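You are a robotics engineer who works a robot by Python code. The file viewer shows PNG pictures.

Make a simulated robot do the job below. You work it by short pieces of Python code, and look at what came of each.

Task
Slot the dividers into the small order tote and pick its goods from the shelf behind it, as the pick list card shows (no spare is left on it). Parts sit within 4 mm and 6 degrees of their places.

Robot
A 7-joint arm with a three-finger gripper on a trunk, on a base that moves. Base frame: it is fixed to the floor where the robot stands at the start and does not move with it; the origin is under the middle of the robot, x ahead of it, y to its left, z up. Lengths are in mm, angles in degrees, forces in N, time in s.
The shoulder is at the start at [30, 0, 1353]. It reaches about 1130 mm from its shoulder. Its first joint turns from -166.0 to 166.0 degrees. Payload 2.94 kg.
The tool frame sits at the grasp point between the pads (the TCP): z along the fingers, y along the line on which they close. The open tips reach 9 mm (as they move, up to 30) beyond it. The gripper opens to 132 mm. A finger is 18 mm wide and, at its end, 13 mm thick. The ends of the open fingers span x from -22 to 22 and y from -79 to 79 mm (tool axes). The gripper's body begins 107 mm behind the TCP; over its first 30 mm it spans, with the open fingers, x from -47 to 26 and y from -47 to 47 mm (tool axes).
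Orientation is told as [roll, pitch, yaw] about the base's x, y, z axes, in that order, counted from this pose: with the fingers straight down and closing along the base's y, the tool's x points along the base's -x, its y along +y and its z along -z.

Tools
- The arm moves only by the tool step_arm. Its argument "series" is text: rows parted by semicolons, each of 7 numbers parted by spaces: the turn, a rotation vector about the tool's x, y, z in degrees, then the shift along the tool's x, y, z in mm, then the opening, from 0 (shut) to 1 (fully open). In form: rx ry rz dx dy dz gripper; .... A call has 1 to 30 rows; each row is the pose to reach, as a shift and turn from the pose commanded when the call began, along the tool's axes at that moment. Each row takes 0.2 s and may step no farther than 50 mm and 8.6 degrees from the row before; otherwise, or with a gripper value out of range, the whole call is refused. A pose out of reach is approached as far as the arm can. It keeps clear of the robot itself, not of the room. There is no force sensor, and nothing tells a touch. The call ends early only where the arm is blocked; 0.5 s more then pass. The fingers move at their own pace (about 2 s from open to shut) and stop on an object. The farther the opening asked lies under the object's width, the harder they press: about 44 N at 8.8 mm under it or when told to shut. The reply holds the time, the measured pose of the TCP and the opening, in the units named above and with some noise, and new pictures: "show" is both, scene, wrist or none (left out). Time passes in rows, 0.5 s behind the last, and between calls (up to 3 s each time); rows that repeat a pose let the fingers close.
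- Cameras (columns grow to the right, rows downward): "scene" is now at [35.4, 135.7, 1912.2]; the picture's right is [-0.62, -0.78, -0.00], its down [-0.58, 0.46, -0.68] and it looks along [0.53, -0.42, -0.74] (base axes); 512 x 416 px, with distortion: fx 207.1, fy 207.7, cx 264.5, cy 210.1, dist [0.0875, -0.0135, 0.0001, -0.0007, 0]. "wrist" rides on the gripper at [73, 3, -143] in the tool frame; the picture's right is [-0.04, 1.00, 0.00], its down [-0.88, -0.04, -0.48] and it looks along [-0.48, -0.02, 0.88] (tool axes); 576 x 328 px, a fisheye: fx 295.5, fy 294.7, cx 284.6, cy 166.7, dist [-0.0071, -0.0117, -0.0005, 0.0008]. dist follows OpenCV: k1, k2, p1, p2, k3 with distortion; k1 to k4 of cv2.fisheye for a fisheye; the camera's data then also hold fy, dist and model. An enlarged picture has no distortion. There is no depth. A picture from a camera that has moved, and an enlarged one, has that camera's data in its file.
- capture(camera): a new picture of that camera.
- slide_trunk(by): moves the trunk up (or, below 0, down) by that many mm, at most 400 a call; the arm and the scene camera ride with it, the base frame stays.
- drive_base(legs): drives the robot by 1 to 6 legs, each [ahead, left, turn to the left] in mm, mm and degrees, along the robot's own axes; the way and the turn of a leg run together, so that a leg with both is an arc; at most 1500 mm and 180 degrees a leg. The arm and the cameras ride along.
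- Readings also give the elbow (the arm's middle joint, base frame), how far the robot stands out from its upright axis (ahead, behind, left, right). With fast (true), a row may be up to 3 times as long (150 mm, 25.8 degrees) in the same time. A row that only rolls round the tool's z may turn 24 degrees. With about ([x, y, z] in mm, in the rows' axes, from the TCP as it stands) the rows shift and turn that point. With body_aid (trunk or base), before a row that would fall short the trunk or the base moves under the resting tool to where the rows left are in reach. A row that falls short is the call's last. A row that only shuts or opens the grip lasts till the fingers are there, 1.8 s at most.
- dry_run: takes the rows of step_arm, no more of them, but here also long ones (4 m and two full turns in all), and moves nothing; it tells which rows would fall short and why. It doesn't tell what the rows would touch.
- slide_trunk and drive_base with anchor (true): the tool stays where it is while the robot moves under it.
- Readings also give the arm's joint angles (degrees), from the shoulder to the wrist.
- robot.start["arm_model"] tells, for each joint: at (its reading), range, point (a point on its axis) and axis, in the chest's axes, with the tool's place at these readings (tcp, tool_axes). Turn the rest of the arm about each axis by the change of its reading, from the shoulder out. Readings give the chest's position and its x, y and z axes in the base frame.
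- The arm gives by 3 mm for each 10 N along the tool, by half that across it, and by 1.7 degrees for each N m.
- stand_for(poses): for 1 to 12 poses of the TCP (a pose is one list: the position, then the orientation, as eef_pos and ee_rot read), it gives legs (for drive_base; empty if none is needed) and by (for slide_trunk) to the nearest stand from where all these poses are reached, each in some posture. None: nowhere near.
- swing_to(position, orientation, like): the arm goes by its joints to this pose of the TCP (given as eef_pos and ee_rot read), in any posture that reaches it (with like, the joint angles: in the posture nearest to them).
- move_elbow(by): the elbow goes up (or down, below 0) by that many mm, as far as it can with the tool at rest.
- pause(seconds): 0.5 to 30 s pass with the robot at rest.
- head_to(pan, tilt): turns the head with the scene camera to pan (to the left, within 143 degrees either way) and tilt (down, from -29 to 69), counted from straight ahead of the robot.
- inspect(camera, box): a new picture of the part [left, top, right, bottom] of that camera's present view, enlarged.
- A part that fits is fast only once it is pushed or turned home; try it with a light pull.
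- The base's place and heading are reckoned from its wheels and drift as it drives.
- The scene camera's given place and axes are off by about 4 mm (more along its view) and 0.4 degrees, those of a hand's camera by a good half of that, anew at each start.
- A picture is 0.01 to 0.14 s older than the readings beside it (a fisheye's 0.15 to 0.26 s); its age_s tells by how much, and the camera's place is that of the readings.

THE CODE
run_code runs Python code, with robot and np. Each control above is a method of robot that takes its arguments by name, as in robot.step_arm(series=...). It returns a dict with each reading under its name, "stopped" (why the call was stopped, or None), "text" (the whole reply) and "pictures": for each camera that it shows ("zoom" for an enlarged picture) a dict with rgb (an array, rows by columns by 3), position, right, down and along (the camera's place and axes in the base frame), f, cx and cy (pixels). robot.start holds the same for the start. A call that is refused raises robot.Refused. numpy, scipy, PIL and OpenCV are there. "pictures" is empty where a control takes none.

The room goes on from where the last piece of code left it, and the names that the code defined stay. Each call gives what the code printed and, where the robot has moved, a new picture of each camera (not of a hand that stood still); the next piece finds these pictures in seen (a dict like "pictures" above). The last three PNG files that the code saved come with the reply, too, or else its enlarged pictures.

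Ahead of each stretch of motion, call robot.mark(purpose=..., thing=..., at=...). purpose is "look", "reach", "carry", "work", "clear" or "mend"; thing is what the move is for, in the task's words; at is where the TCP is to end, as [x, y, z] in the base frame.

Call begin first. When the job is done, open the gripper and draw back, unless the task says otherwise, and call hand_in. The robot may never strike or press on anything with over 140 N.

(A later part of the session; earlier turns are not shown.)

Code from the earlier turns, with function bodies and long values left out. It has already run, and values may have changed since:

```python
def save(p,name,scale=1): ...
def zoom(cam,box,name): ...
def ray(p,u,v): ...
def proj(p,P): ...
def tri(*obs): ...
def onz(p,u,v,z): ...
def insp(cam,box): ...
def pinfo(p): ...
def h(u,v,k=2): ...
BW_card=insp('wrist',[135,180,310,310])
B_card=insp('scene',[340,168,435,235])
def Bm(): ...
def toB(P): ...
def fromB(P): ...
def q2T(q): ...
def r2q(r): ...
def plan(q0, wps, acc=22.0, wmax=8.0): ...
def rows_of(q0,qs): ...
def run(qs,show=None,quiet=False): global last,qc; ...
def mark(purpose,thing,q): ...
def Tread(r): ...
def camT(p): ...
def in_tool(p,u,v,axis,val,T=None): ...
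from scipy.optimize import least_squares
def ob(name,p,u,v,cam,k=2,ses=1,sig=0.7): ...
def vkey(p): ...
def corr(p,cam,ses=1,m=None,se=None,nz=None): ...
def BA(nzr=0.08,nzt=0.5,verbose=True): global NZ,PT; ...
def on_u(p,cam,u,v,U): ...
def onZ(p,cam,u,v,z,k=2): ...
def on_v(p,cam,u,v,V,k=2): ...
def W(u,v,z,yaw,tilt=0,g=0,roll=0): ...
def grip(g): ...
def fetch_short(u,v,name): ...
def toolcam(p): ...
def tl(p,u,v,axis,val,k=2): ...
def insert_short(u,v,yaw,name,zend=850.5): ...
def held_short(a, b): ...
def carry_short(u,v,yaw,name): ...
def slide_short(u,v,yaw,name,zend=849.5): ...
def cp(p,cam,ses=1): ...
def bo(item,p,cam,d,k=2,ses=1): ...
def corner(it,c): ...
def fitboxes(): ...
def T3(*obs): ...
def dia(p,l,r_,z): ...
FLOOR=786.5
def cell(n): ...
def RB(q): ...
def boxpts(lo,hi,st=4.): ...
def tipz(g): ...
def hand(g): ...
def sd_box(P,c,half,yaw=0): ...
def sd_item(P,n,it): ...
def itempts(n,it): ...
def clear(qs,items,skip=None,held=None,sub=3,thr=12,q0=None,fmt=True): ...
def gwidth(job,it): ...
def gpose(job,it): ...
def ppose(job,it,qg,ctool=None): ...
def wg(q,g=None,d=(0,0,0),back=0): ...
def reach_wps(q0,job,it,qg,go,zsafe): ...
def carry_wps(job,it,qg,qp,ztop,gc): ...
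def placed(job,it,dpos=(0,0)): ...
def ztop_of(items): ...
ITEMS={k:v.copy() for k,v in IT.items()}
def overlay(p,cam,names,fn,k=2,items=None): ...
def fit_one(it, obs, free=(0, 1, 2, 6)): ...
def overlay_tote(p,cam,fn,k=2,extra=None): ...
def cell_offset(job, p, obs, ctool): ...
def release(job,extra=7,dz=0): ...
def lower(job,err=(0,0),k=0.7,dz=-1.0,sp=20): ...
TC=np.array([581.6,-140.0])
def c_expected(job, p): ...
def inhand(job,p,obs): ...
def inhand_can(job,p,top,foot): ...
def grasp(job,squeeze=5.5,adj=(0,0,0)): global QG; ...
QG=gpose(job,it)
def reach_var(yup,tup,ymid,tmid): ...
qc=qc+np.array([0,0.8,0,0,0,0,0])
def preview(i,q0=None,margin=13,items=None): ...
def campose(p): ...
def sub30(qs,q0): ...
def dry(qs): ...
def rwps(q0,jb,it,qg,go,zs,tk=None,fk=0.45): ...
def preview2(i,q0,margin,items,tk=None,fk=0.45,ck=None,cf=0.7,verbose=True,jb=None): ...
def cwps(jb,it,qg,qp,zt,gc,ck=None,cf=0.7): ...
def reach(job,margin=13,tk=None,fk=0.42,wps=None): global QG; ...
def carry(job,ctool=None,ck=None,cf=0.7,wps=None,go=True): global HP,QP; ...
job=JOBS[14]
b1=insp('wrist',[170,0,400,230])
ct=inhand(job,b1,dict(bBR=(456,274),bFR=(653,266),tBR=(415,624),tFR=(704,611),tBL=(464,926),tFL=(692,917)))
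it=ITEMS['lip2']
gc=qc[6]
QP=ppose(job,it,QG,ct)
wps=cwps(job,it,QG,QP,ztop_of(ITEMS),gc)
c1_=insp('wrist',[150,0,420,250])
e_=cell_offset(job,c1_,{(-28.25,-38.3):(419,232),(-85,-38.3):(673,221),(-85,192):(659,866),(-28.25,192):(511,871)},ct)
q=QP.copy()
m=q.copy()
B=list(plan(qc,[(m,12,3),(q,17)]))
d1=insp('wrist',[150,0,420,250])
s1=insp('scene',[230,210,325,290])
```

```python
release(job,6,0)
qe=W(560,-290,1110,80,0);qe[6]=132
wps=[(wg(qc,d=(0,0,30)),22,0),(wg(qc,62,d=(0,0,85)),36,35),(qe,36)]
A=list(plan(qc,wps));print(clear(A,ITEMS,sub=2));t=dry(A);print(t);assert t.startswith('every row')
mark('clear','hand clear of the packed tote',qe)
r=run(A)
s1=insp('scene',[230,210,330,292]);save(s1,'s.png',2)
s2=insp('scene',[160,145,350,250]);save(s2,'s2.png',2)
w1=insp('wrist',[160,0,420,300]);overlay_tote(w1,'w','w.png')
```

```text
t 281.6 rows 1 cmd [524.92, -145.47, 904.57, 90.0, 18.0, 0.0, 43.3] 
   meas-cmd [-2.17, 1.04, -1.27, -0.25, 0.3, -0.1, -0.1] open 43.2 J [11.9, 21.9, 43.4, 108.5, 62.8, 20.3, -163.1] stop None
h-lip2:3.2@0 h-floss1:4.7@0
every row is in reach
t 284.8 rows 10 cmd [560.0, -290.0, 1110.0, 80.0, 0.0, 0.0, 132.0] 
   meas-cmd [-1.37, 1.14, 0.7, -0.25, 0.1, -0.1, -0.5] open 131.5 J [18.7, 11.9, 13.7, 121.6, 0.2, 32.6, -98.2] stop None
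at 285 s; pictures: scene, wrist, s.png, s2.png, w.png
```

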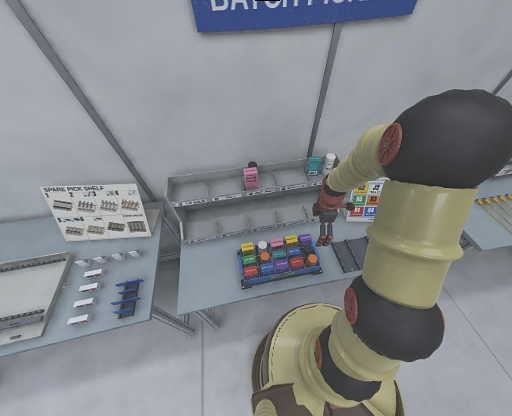

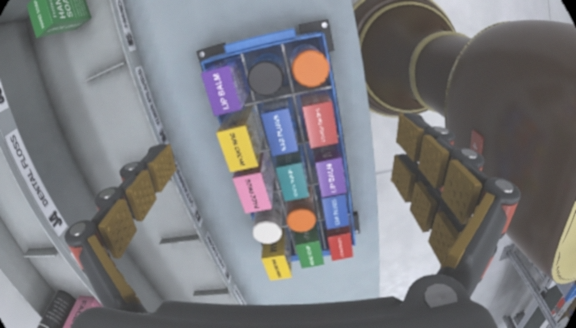

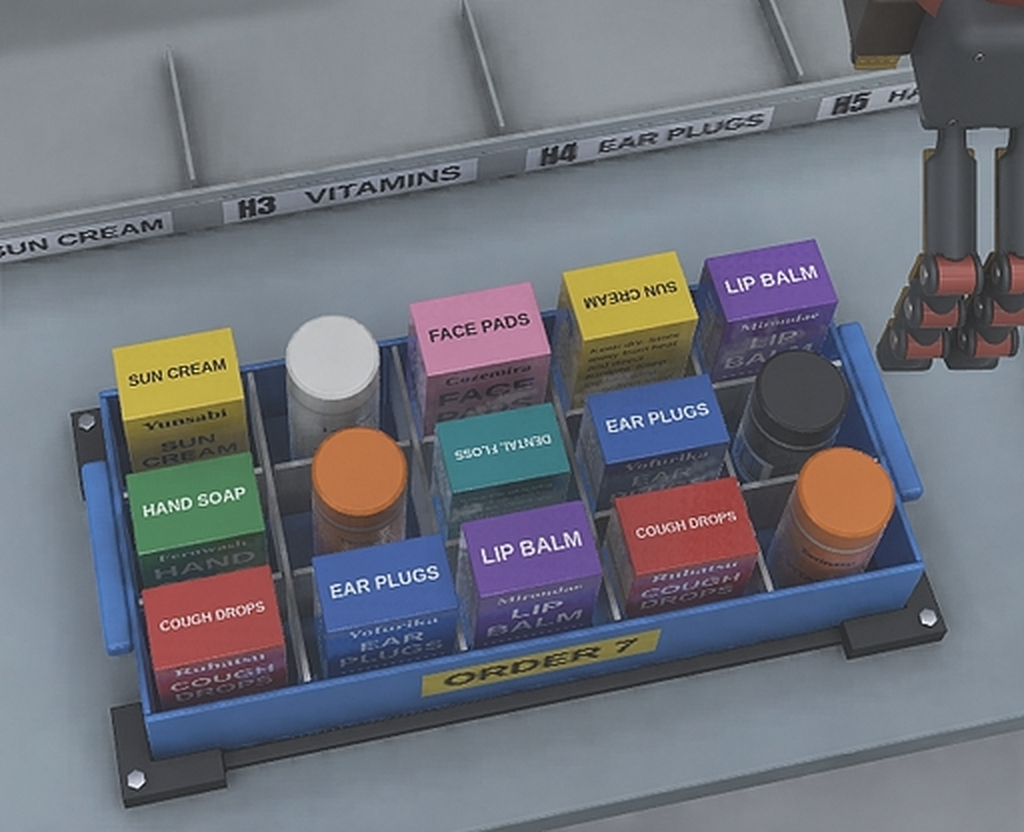

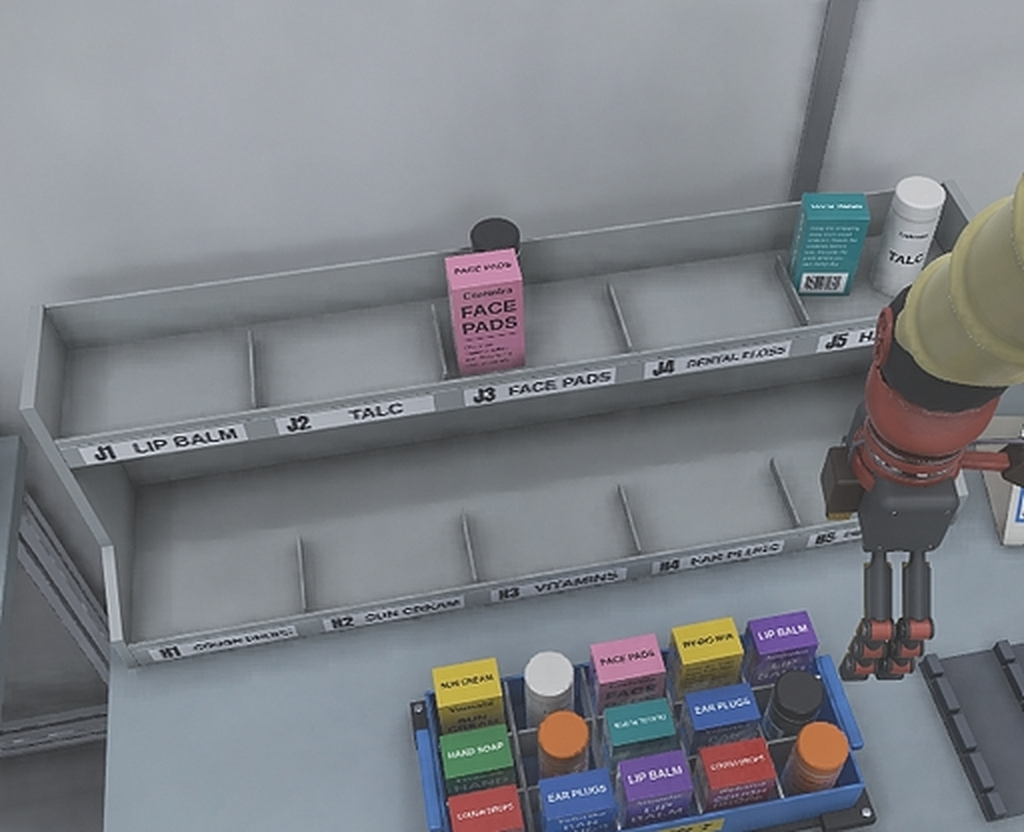

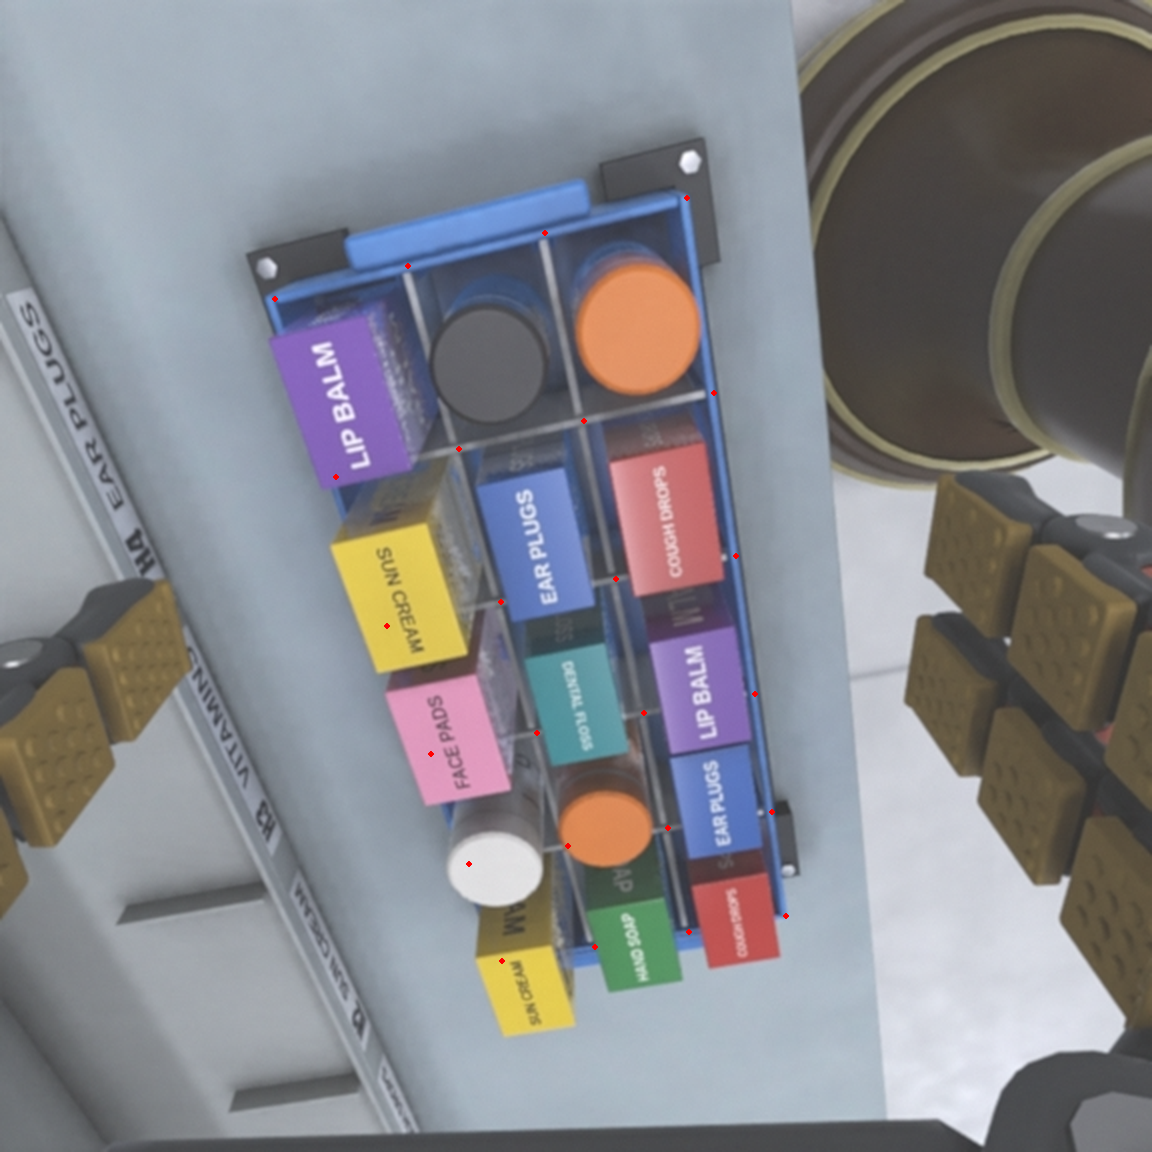

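```python
q=corr(w1,'w')
obs={(28.25,-115):(457,448),(-28.25,-115):(582,420),(28.25,-192):(406,265),(-28.25,-192):(543,232),(-85,-192):(682,197),(85,-192):(272,298),(-28.25,192):(686,931),(28.25,192):(592,945)}
G=np.array([[TC[0]+du,TC[1]+dv,846.5 if abs(du)<80 and abs(dv)<180 else 848] for du,dv in obs]);uv=np.array([h(*v) for v in obs.values()])
s=least_squares(lambda x:np.r_[(proj(q,fromB(G+x))-uv).ravel(),x[2]/1.0],np.zeros(3));print('shift',s.x)
tops={'lip1':('B5',[(272,342),(364,317),(412,471),(327,489)]),'sun1':('B4',[(332,546),(428,523),(468,656),(379,672)]),'face2':('B3',[(387,690),(476,675),(511,793),(425,805)]),
'sun2':('B1',[(476,957),(553,947),(575,1026),(503,1036)]),'ear2':('M4',[(477,485),(563,467),(594,607),(513,621)]),'floss1':('M3',[(525,655),(603,643),(629,753),(555,765)]),
'soap1':('M1',[(587,910),(661,901),(683,982),(609,991)]),'cough2':('F4',[(608,461),(704,443),(724,580),(634,596)]),'lip2':('F3',[(650,641),(733,628),(750,742),(670,753)]),
'ear1':('F2',[(671,757),(747,746),(762,848),(689,858)]),'cough1':('F1',[(692,882),(766,873),(780,957),(708,967)]),
'wax2':('M5',[(431,364),(490,305),(549,364),(490,423)]),'vit2':('F5',[(576,329),(638,263),(700,329),(638,395)]),'vit1':('M2',[(560,829),(605,791),(651,829),(605,866)]),'talc1':('B2',[(448,869),(495,832),(542,869),(495,906)])}
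for n,(c,px) in tops.items():
    it=ITEMS[n];P=np.array([onZ(w1,'w',*p,FLOOR+it[5]+s.x[2]) for p in px]);d=P.mean(0)[:2]-cell(c)[:2]-s.x[:2]
    yw=np.mean([np.degrees(np.arctan2(-(P[3]-P[0])[0],(P[3]-P[0])[1])),np.degrees(np.arctan2(-(P[2]-P[1])[0],(P[2]-P[1])[1]))]) if it[3]!=it[4] else 0
    print(n,c,np.round(d,1),round(float(np.linalg.norm(d)),1),'yaw',round(float(yw),1))
overlay(s2,'s',['face1','wax1','floss2','talc2','soap2'],'s2.png')
w2=insp('wrist',[0,0,200,150]);overlay(w2,'w',['soap2'],'w2.png')
import glob;print(sorted(glob.glob('*.png')))
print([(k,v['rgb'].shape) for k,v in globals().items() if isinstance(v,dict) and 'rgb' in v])
```

```text
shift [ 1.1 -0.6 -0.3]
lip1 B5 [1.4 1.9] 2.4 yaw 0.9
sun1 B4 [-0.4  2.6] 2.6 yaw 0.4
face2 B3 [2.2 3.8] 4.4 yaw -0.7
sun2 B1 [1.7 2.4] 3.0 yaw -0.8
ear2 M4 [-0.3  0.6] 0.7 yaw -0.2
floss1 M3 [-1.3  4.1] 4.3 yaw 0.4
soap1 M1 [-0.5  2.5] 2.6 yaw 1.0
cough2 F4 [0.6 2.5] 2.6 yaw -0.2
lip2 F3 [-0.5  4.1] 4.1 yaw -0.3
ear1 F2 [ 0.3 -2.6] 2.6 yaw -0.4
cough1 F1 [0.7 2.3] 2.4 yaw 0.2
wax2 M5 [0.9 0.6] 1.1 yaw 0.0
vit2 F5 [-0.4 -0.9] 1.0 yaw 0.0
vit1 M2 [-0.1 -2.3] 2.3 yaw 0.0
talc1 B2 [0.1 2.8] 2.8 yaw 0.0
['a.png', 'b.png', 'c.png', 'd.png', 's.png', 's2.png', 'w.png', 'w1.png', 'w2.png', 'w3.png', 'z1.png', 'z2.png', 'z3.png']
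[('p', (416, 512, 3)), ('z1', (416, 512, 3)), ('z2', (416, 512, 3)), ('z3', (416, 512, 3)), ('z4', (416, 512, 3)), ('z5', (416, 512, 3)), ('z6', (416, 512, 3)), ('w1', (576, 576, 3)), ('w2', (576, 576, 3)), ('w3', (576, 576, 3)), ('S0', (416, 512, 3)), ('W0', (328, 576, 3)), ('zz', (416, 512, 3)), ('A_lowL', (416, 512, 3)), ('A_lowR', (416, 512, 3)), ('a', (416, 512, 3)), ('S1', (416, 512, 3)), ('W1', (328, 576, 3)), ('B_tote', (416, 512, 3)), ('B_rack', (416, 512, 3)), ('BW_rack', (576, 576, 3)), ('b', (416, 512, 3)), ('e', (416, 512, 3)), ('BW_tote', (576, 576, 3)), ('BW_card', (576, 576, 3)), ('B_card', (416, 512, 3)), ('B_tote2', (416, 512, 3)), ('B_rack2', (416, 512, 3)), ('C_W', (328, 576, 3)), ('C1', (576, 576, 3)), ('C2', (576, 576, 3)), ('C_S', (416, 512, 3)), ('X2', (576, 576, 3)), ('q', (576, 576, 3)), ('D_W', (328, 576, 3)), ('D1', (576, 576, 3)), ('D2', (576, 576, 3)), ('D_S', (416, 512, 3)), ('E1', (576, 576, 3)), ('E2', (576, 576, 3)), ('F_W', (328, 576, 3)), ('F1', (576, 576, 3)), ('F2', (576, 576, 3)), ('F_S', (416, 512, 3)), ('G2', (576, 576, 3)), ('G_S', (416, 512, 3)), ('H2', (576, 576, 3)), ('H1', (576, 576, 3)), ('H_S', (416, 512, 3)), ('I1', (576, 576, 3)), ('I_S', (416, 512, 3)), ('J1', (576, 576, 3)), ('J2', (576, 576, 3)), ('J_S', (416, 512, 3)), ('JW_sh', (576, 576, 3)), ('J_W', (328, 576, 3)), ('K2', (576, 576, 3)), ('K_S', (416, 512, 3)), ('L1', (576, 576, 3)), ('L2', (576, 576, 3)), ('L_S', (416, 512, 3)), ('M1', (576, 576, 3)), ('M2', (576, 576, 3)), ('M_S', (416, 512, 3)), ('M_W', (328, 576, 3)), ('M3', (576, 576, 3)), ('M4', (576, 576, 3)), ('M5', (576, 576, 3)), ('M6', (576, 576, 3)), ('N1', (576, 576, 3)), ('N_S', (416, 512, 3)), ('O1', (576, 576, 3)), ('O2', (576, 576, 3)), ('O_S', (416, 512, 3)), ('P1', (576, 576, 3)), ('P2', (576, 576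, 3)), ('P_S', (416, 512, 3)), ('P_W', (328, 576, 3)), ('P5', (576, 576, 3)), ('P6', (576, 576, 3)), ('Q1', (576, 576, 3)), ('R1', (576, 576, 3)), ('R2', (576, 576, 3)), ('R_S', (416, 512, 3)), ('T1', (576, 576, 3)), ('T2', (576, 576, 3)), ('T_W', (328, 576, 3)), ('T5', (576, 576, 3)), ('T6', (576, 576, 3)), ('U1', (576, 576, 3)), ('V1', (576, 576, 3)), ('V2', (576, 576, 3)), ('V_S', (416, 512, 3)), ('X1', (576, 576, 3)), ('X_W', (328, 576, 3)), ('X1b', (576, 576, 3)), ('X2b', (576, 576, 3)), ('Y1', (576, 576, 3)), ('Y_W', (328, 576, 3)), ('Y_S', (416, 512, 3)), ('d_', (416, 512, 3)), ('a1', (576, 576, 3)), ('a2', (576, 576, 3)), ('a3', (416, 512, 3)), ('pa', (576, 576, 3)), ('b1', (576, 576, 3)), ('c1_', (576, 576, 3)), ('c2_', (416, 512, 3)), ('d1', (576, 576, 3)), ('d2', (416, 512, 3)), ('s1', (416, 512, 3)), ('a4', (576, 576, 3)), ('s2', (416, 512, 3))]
at 285 s; pictures: s2.png, w2.png
```

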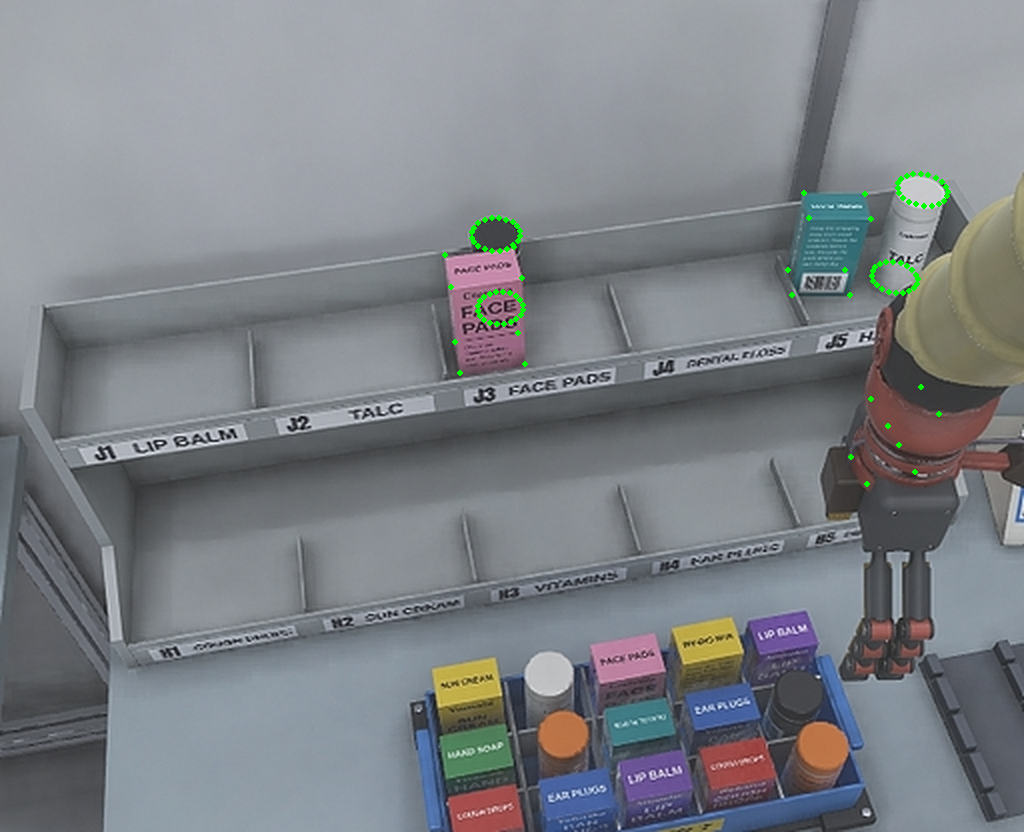

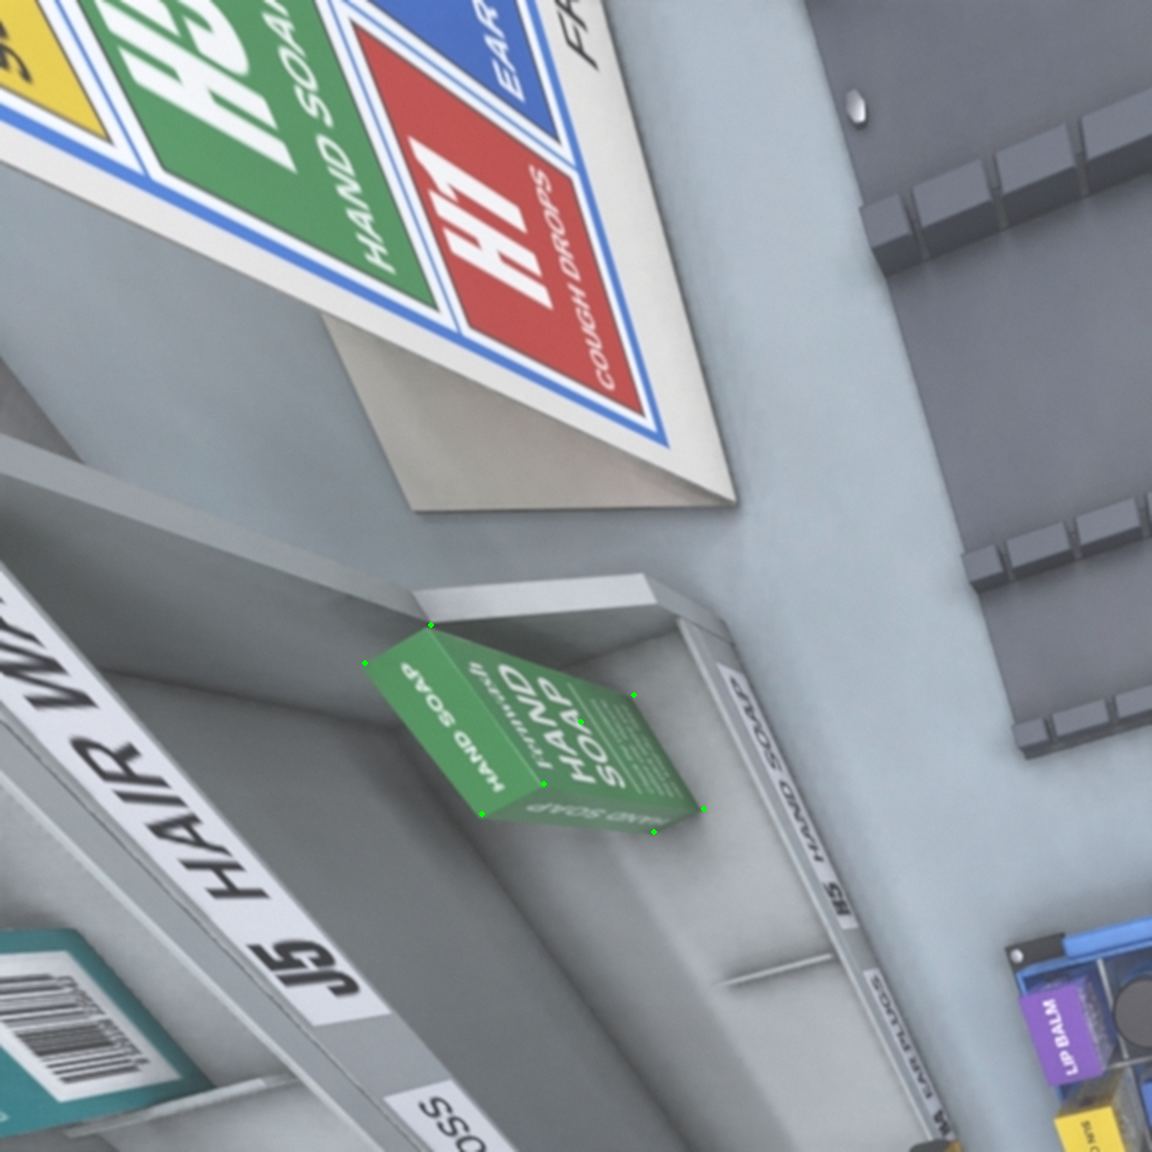

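```python
s3=insp('scene',[258,236,304,282]);overlay_tote(s3,'s','s3.png')
w3=insp('wrist',[228,135,358,245]);overlay_tote(w3,'w','w3.png')
w4=insp('wrist',[228,60,358,170]);overlay_tote(w4,'w','w4.png')
```

```text
at 285 s; pictures: s3.png, w3.png, w4.png
```

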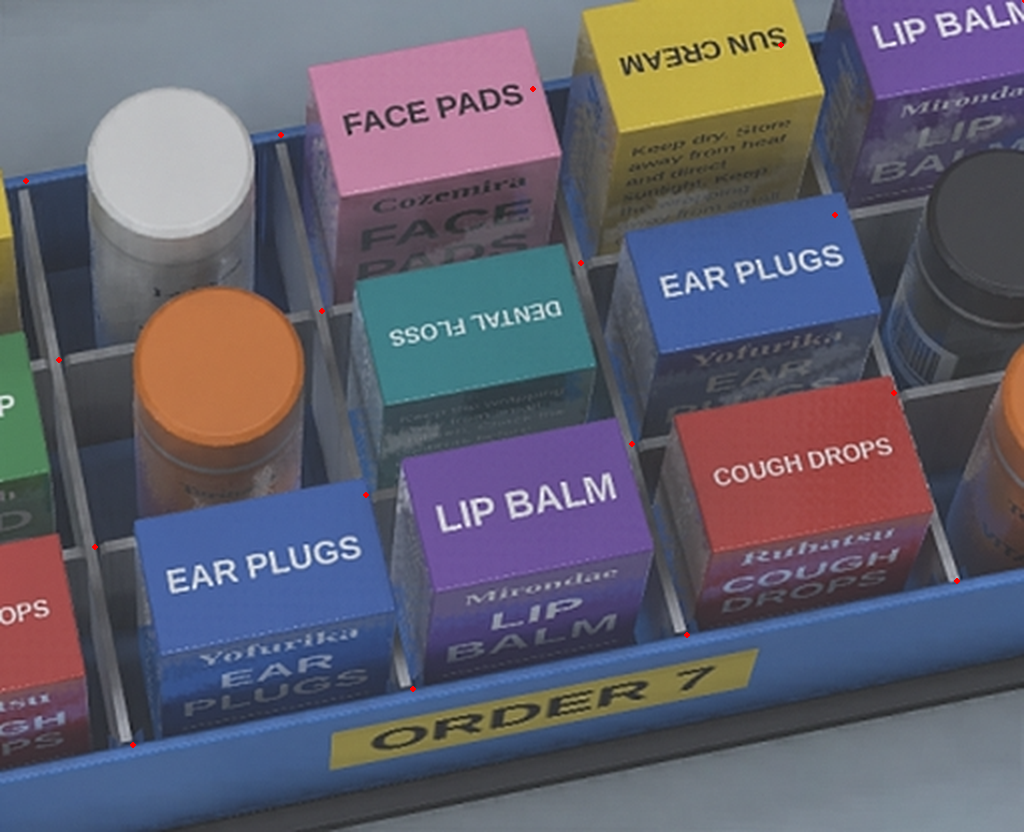

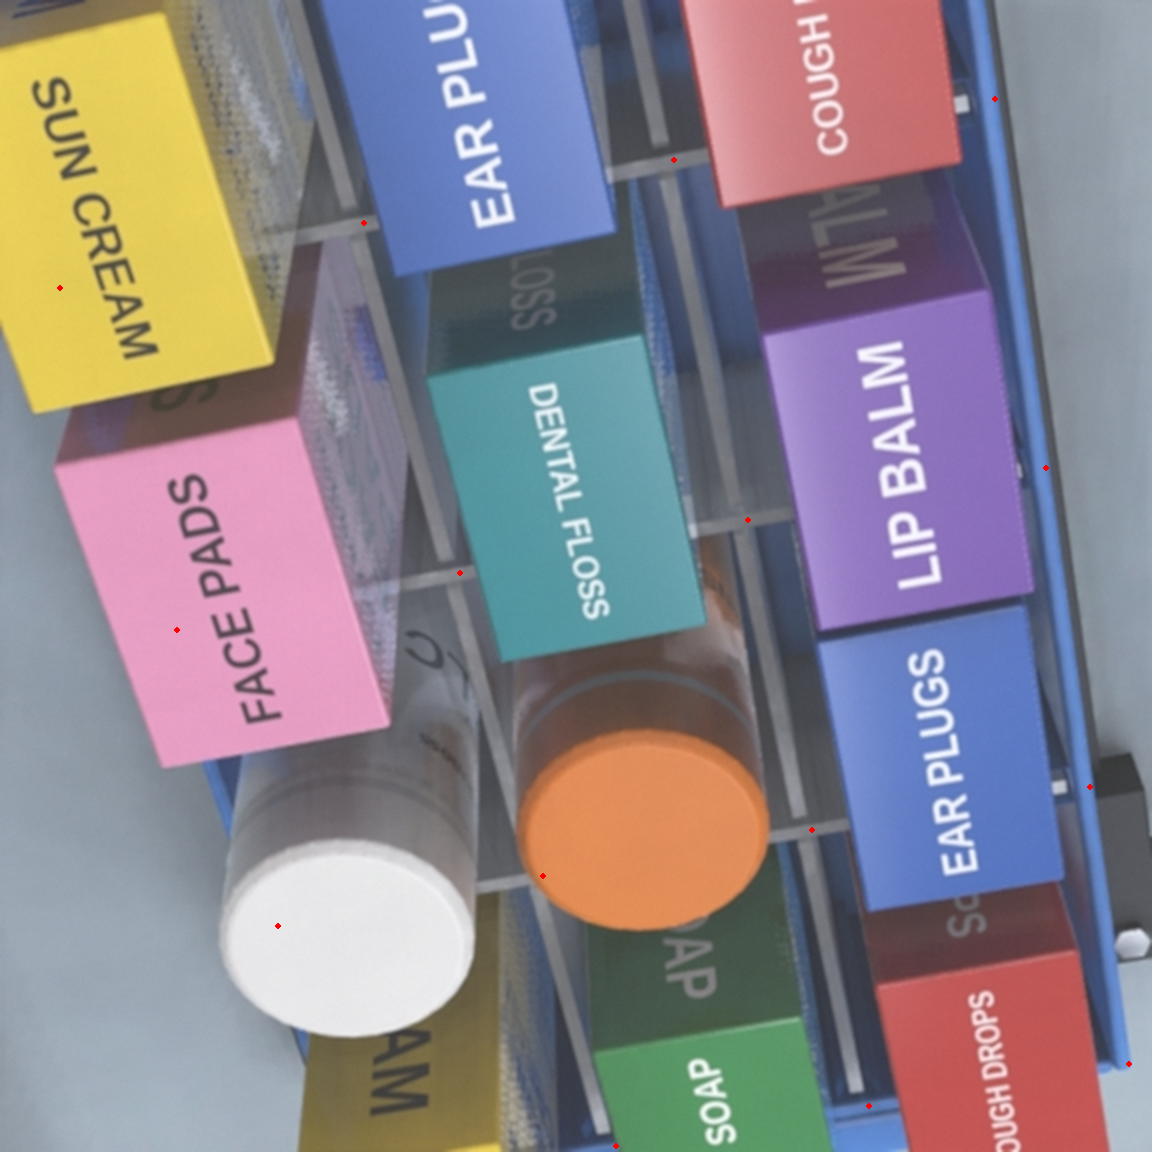

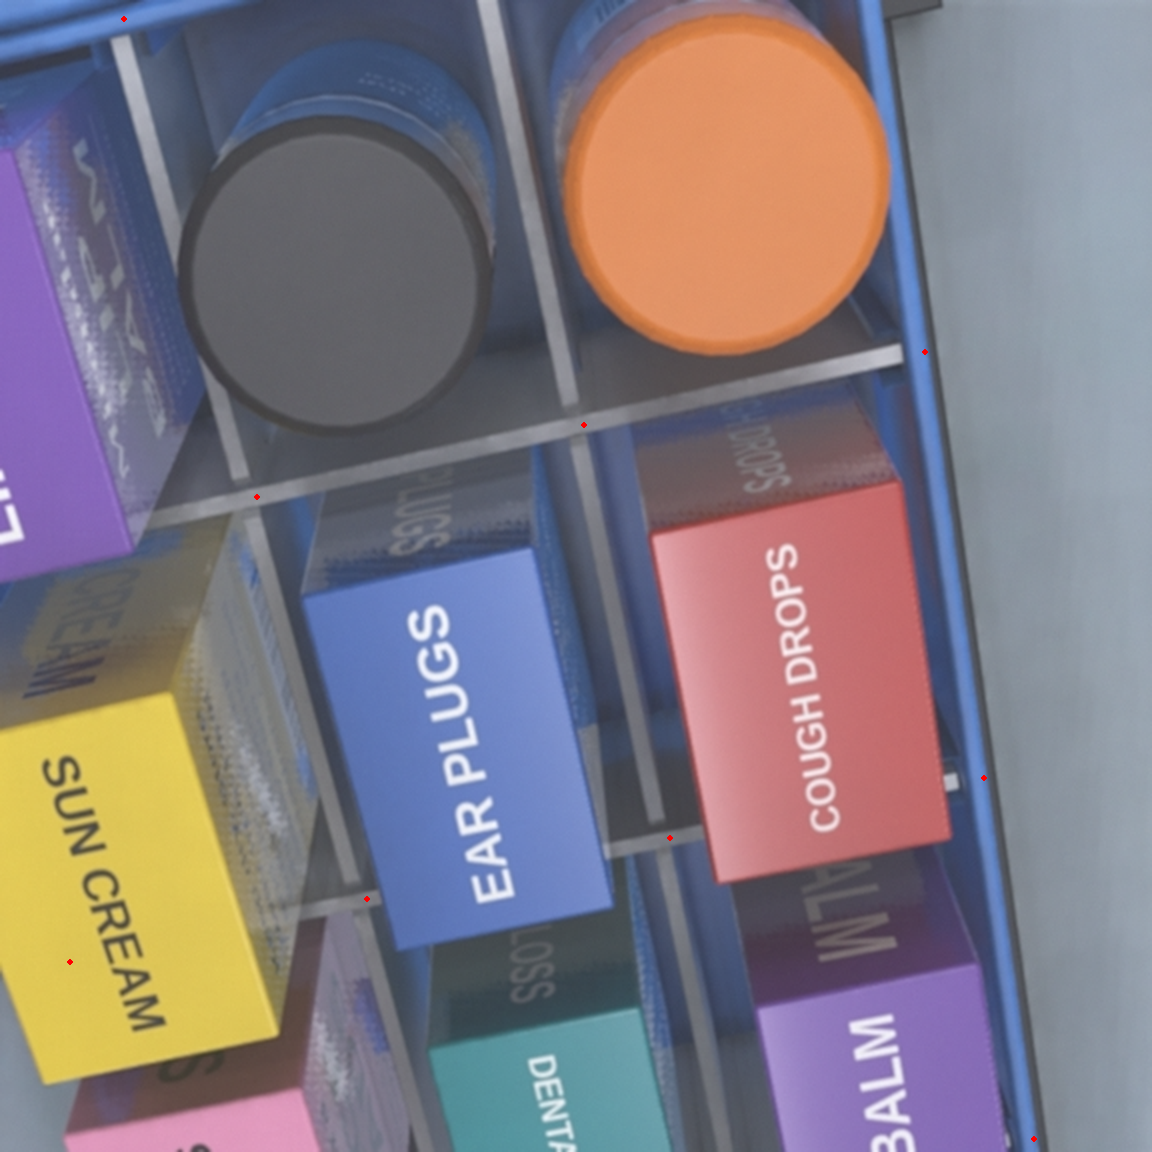

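```python
def align(p,cam,obs):
    q=corr(p,cam);G=np.array([[TC[0]+du,TC[1]+dv,846.5 if abs(du)<80 and abs(dv)<180 else 848] for du,dv in obs]);uv=np.array([h(*v) for v in obs.values()])
    s=least_squares(lambda x:np.r_[(proj(q,fromB(G+x))-uv).ravel(),x[2]/1.0],np.zeros(3));print(cam,s.x,np.sqrt(np.mean(s.fun**2)));return q,s.x
qs_,xs=align(s3,'s',{(28.25,38.3):(324,313),(28.25,-38.3):(582,263),(-28.25,-38.3):(628,444),(28.25,115):(59,359),(-28.25,115):(95,548),(-85,115):(128,745),(-85,38.3):(410,689),(-85,-38.3):(684,635),(-85,-115):(955,581),(85,38.3):(281,135),(85,115):(25,182)})
qw_,xw=align(w3,'w',{(28.25,-38.3):(353,225),(-28.25,-38.3):(664,162),(28.25,38.3):(450,575),(-28.25,38.3):(739,521),(-28.25,115):(803,831),(28.25,115):(534,878)})
D={'face2':('B3',[(308,66),(526,29),(560,155),(339,194)],[(163,768),(55,466),(297,417),(390,725)]),
'floss1':('M3',[(355,280),(563,244),(595,366),(383,404)],[(502,662),(427,378),(642,335),(706,623)]),
'lip2':('F3',[(402,460),(619,420),(654,551),(431,591)],[(820,630),(763,336),(988,290),(1034,591)])}
for n,(c,ps,pw) in D.items():
    P=[]
    for a_,b_ in zip(ps,pw):
        s=least_squares(lambda X:np.r_[(proj(qs_,fromB(X+xs)).ravel()-h(*a_))/0.6,(proj(qw_,fromB(X+xw)).ravel()-h(*b_))/1.0],cell(c)+[0,0,100.]);P.append(s.x)
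    P=np.array(P);d=P.mean(0)-cell(c);print(n,np.round(d,2),'dist',np.linalg.norm(d[:2]).round(1),'w,d',np.linalg.norm(P[0]-P[1]).round(1),np.linalg.norm(P[1]-P[2]).round(1),'z',np.round(P[:,2]-FLOOR,1))
    print('   scene only',np.mean([onZ(s3,'s',*a_,FLOOR+ITEMS[n][5]+xs[2]) for a_ in ps],0)[:2]-xs[:2]-cell(c)[:2])
save(BW_card,'card.png',2);save(B_card,'card2.png',2)
```

```text
s [ 0.2  0.4 -0.4] 0.7247418898212036
w [ 1.8 -0.1  0.2] 0.22779053600131058
face2 [  0.6   0.8 114.2] dist 1.0 w,d 63.4 40.6 z [114.4 114.7 113.8 113.9]
   scene only [2.3 0.3]
floss1 [ -1.9   2.8 101. ] dist 3.4 w,d 59.1 36.5 z [101.4 101.7 100.4 100.3]
   scene only [-1.2  2.5]
lip2 [ -1.7   2.9 108.4] dist 3.3 w,d 59.4 36.7 z [108.5 109.3 107.9 108. ]
   scene only [-1.7  2.6]
at 285 s; pictures: card.png, card2.png
```

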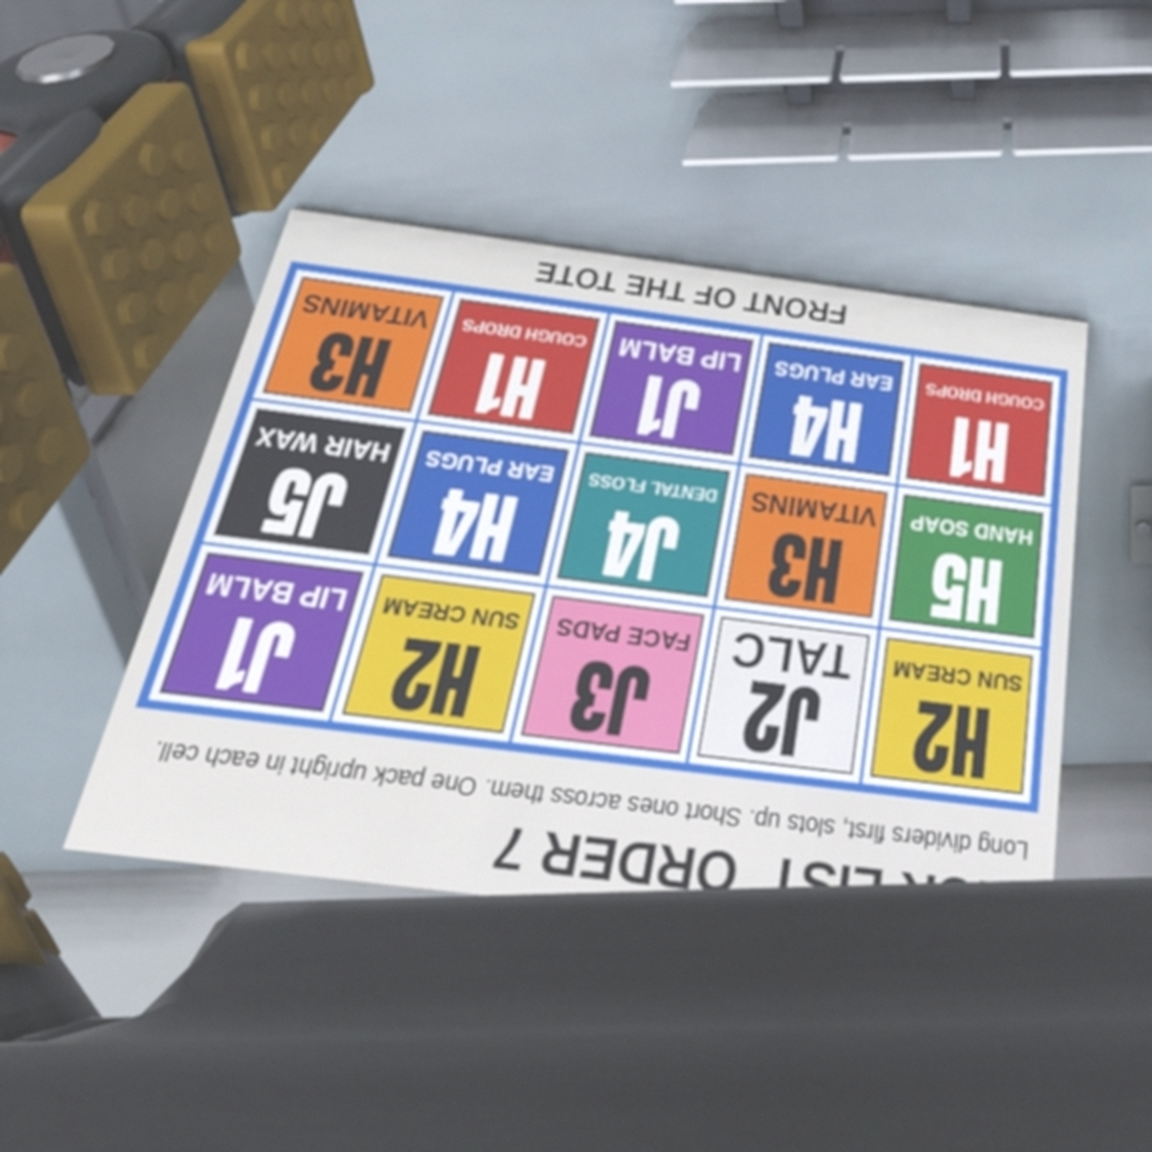

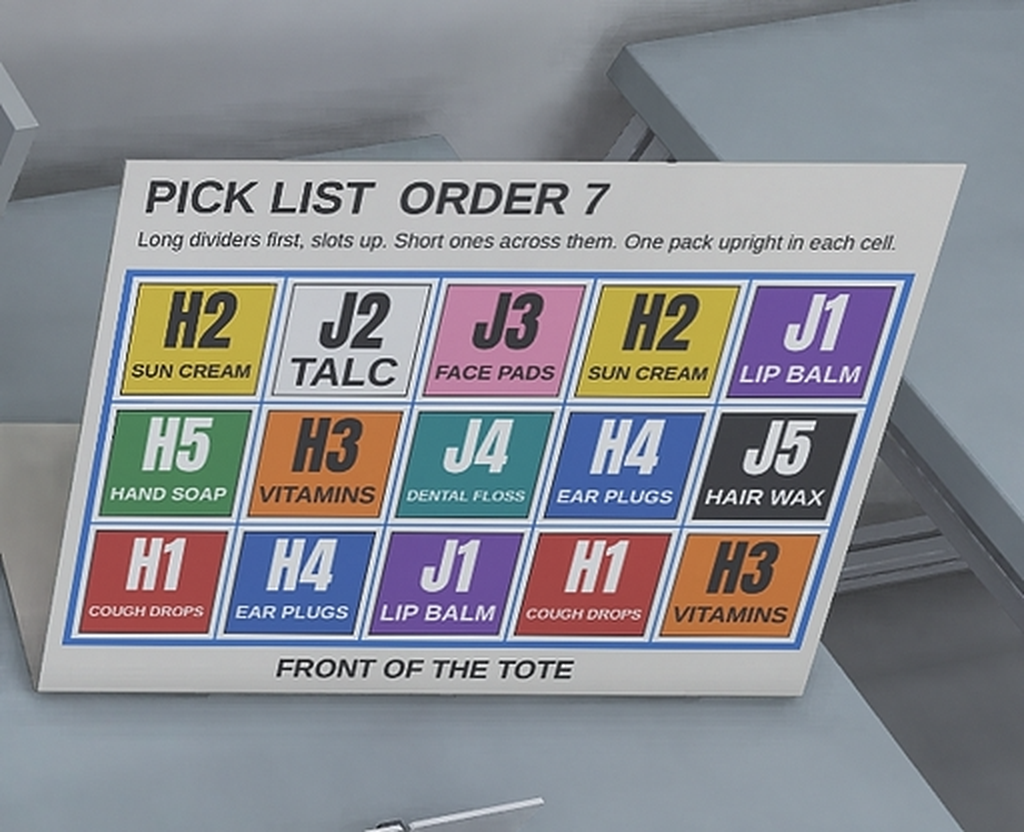

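Request:
hand_in()

```text
Handed in.
```

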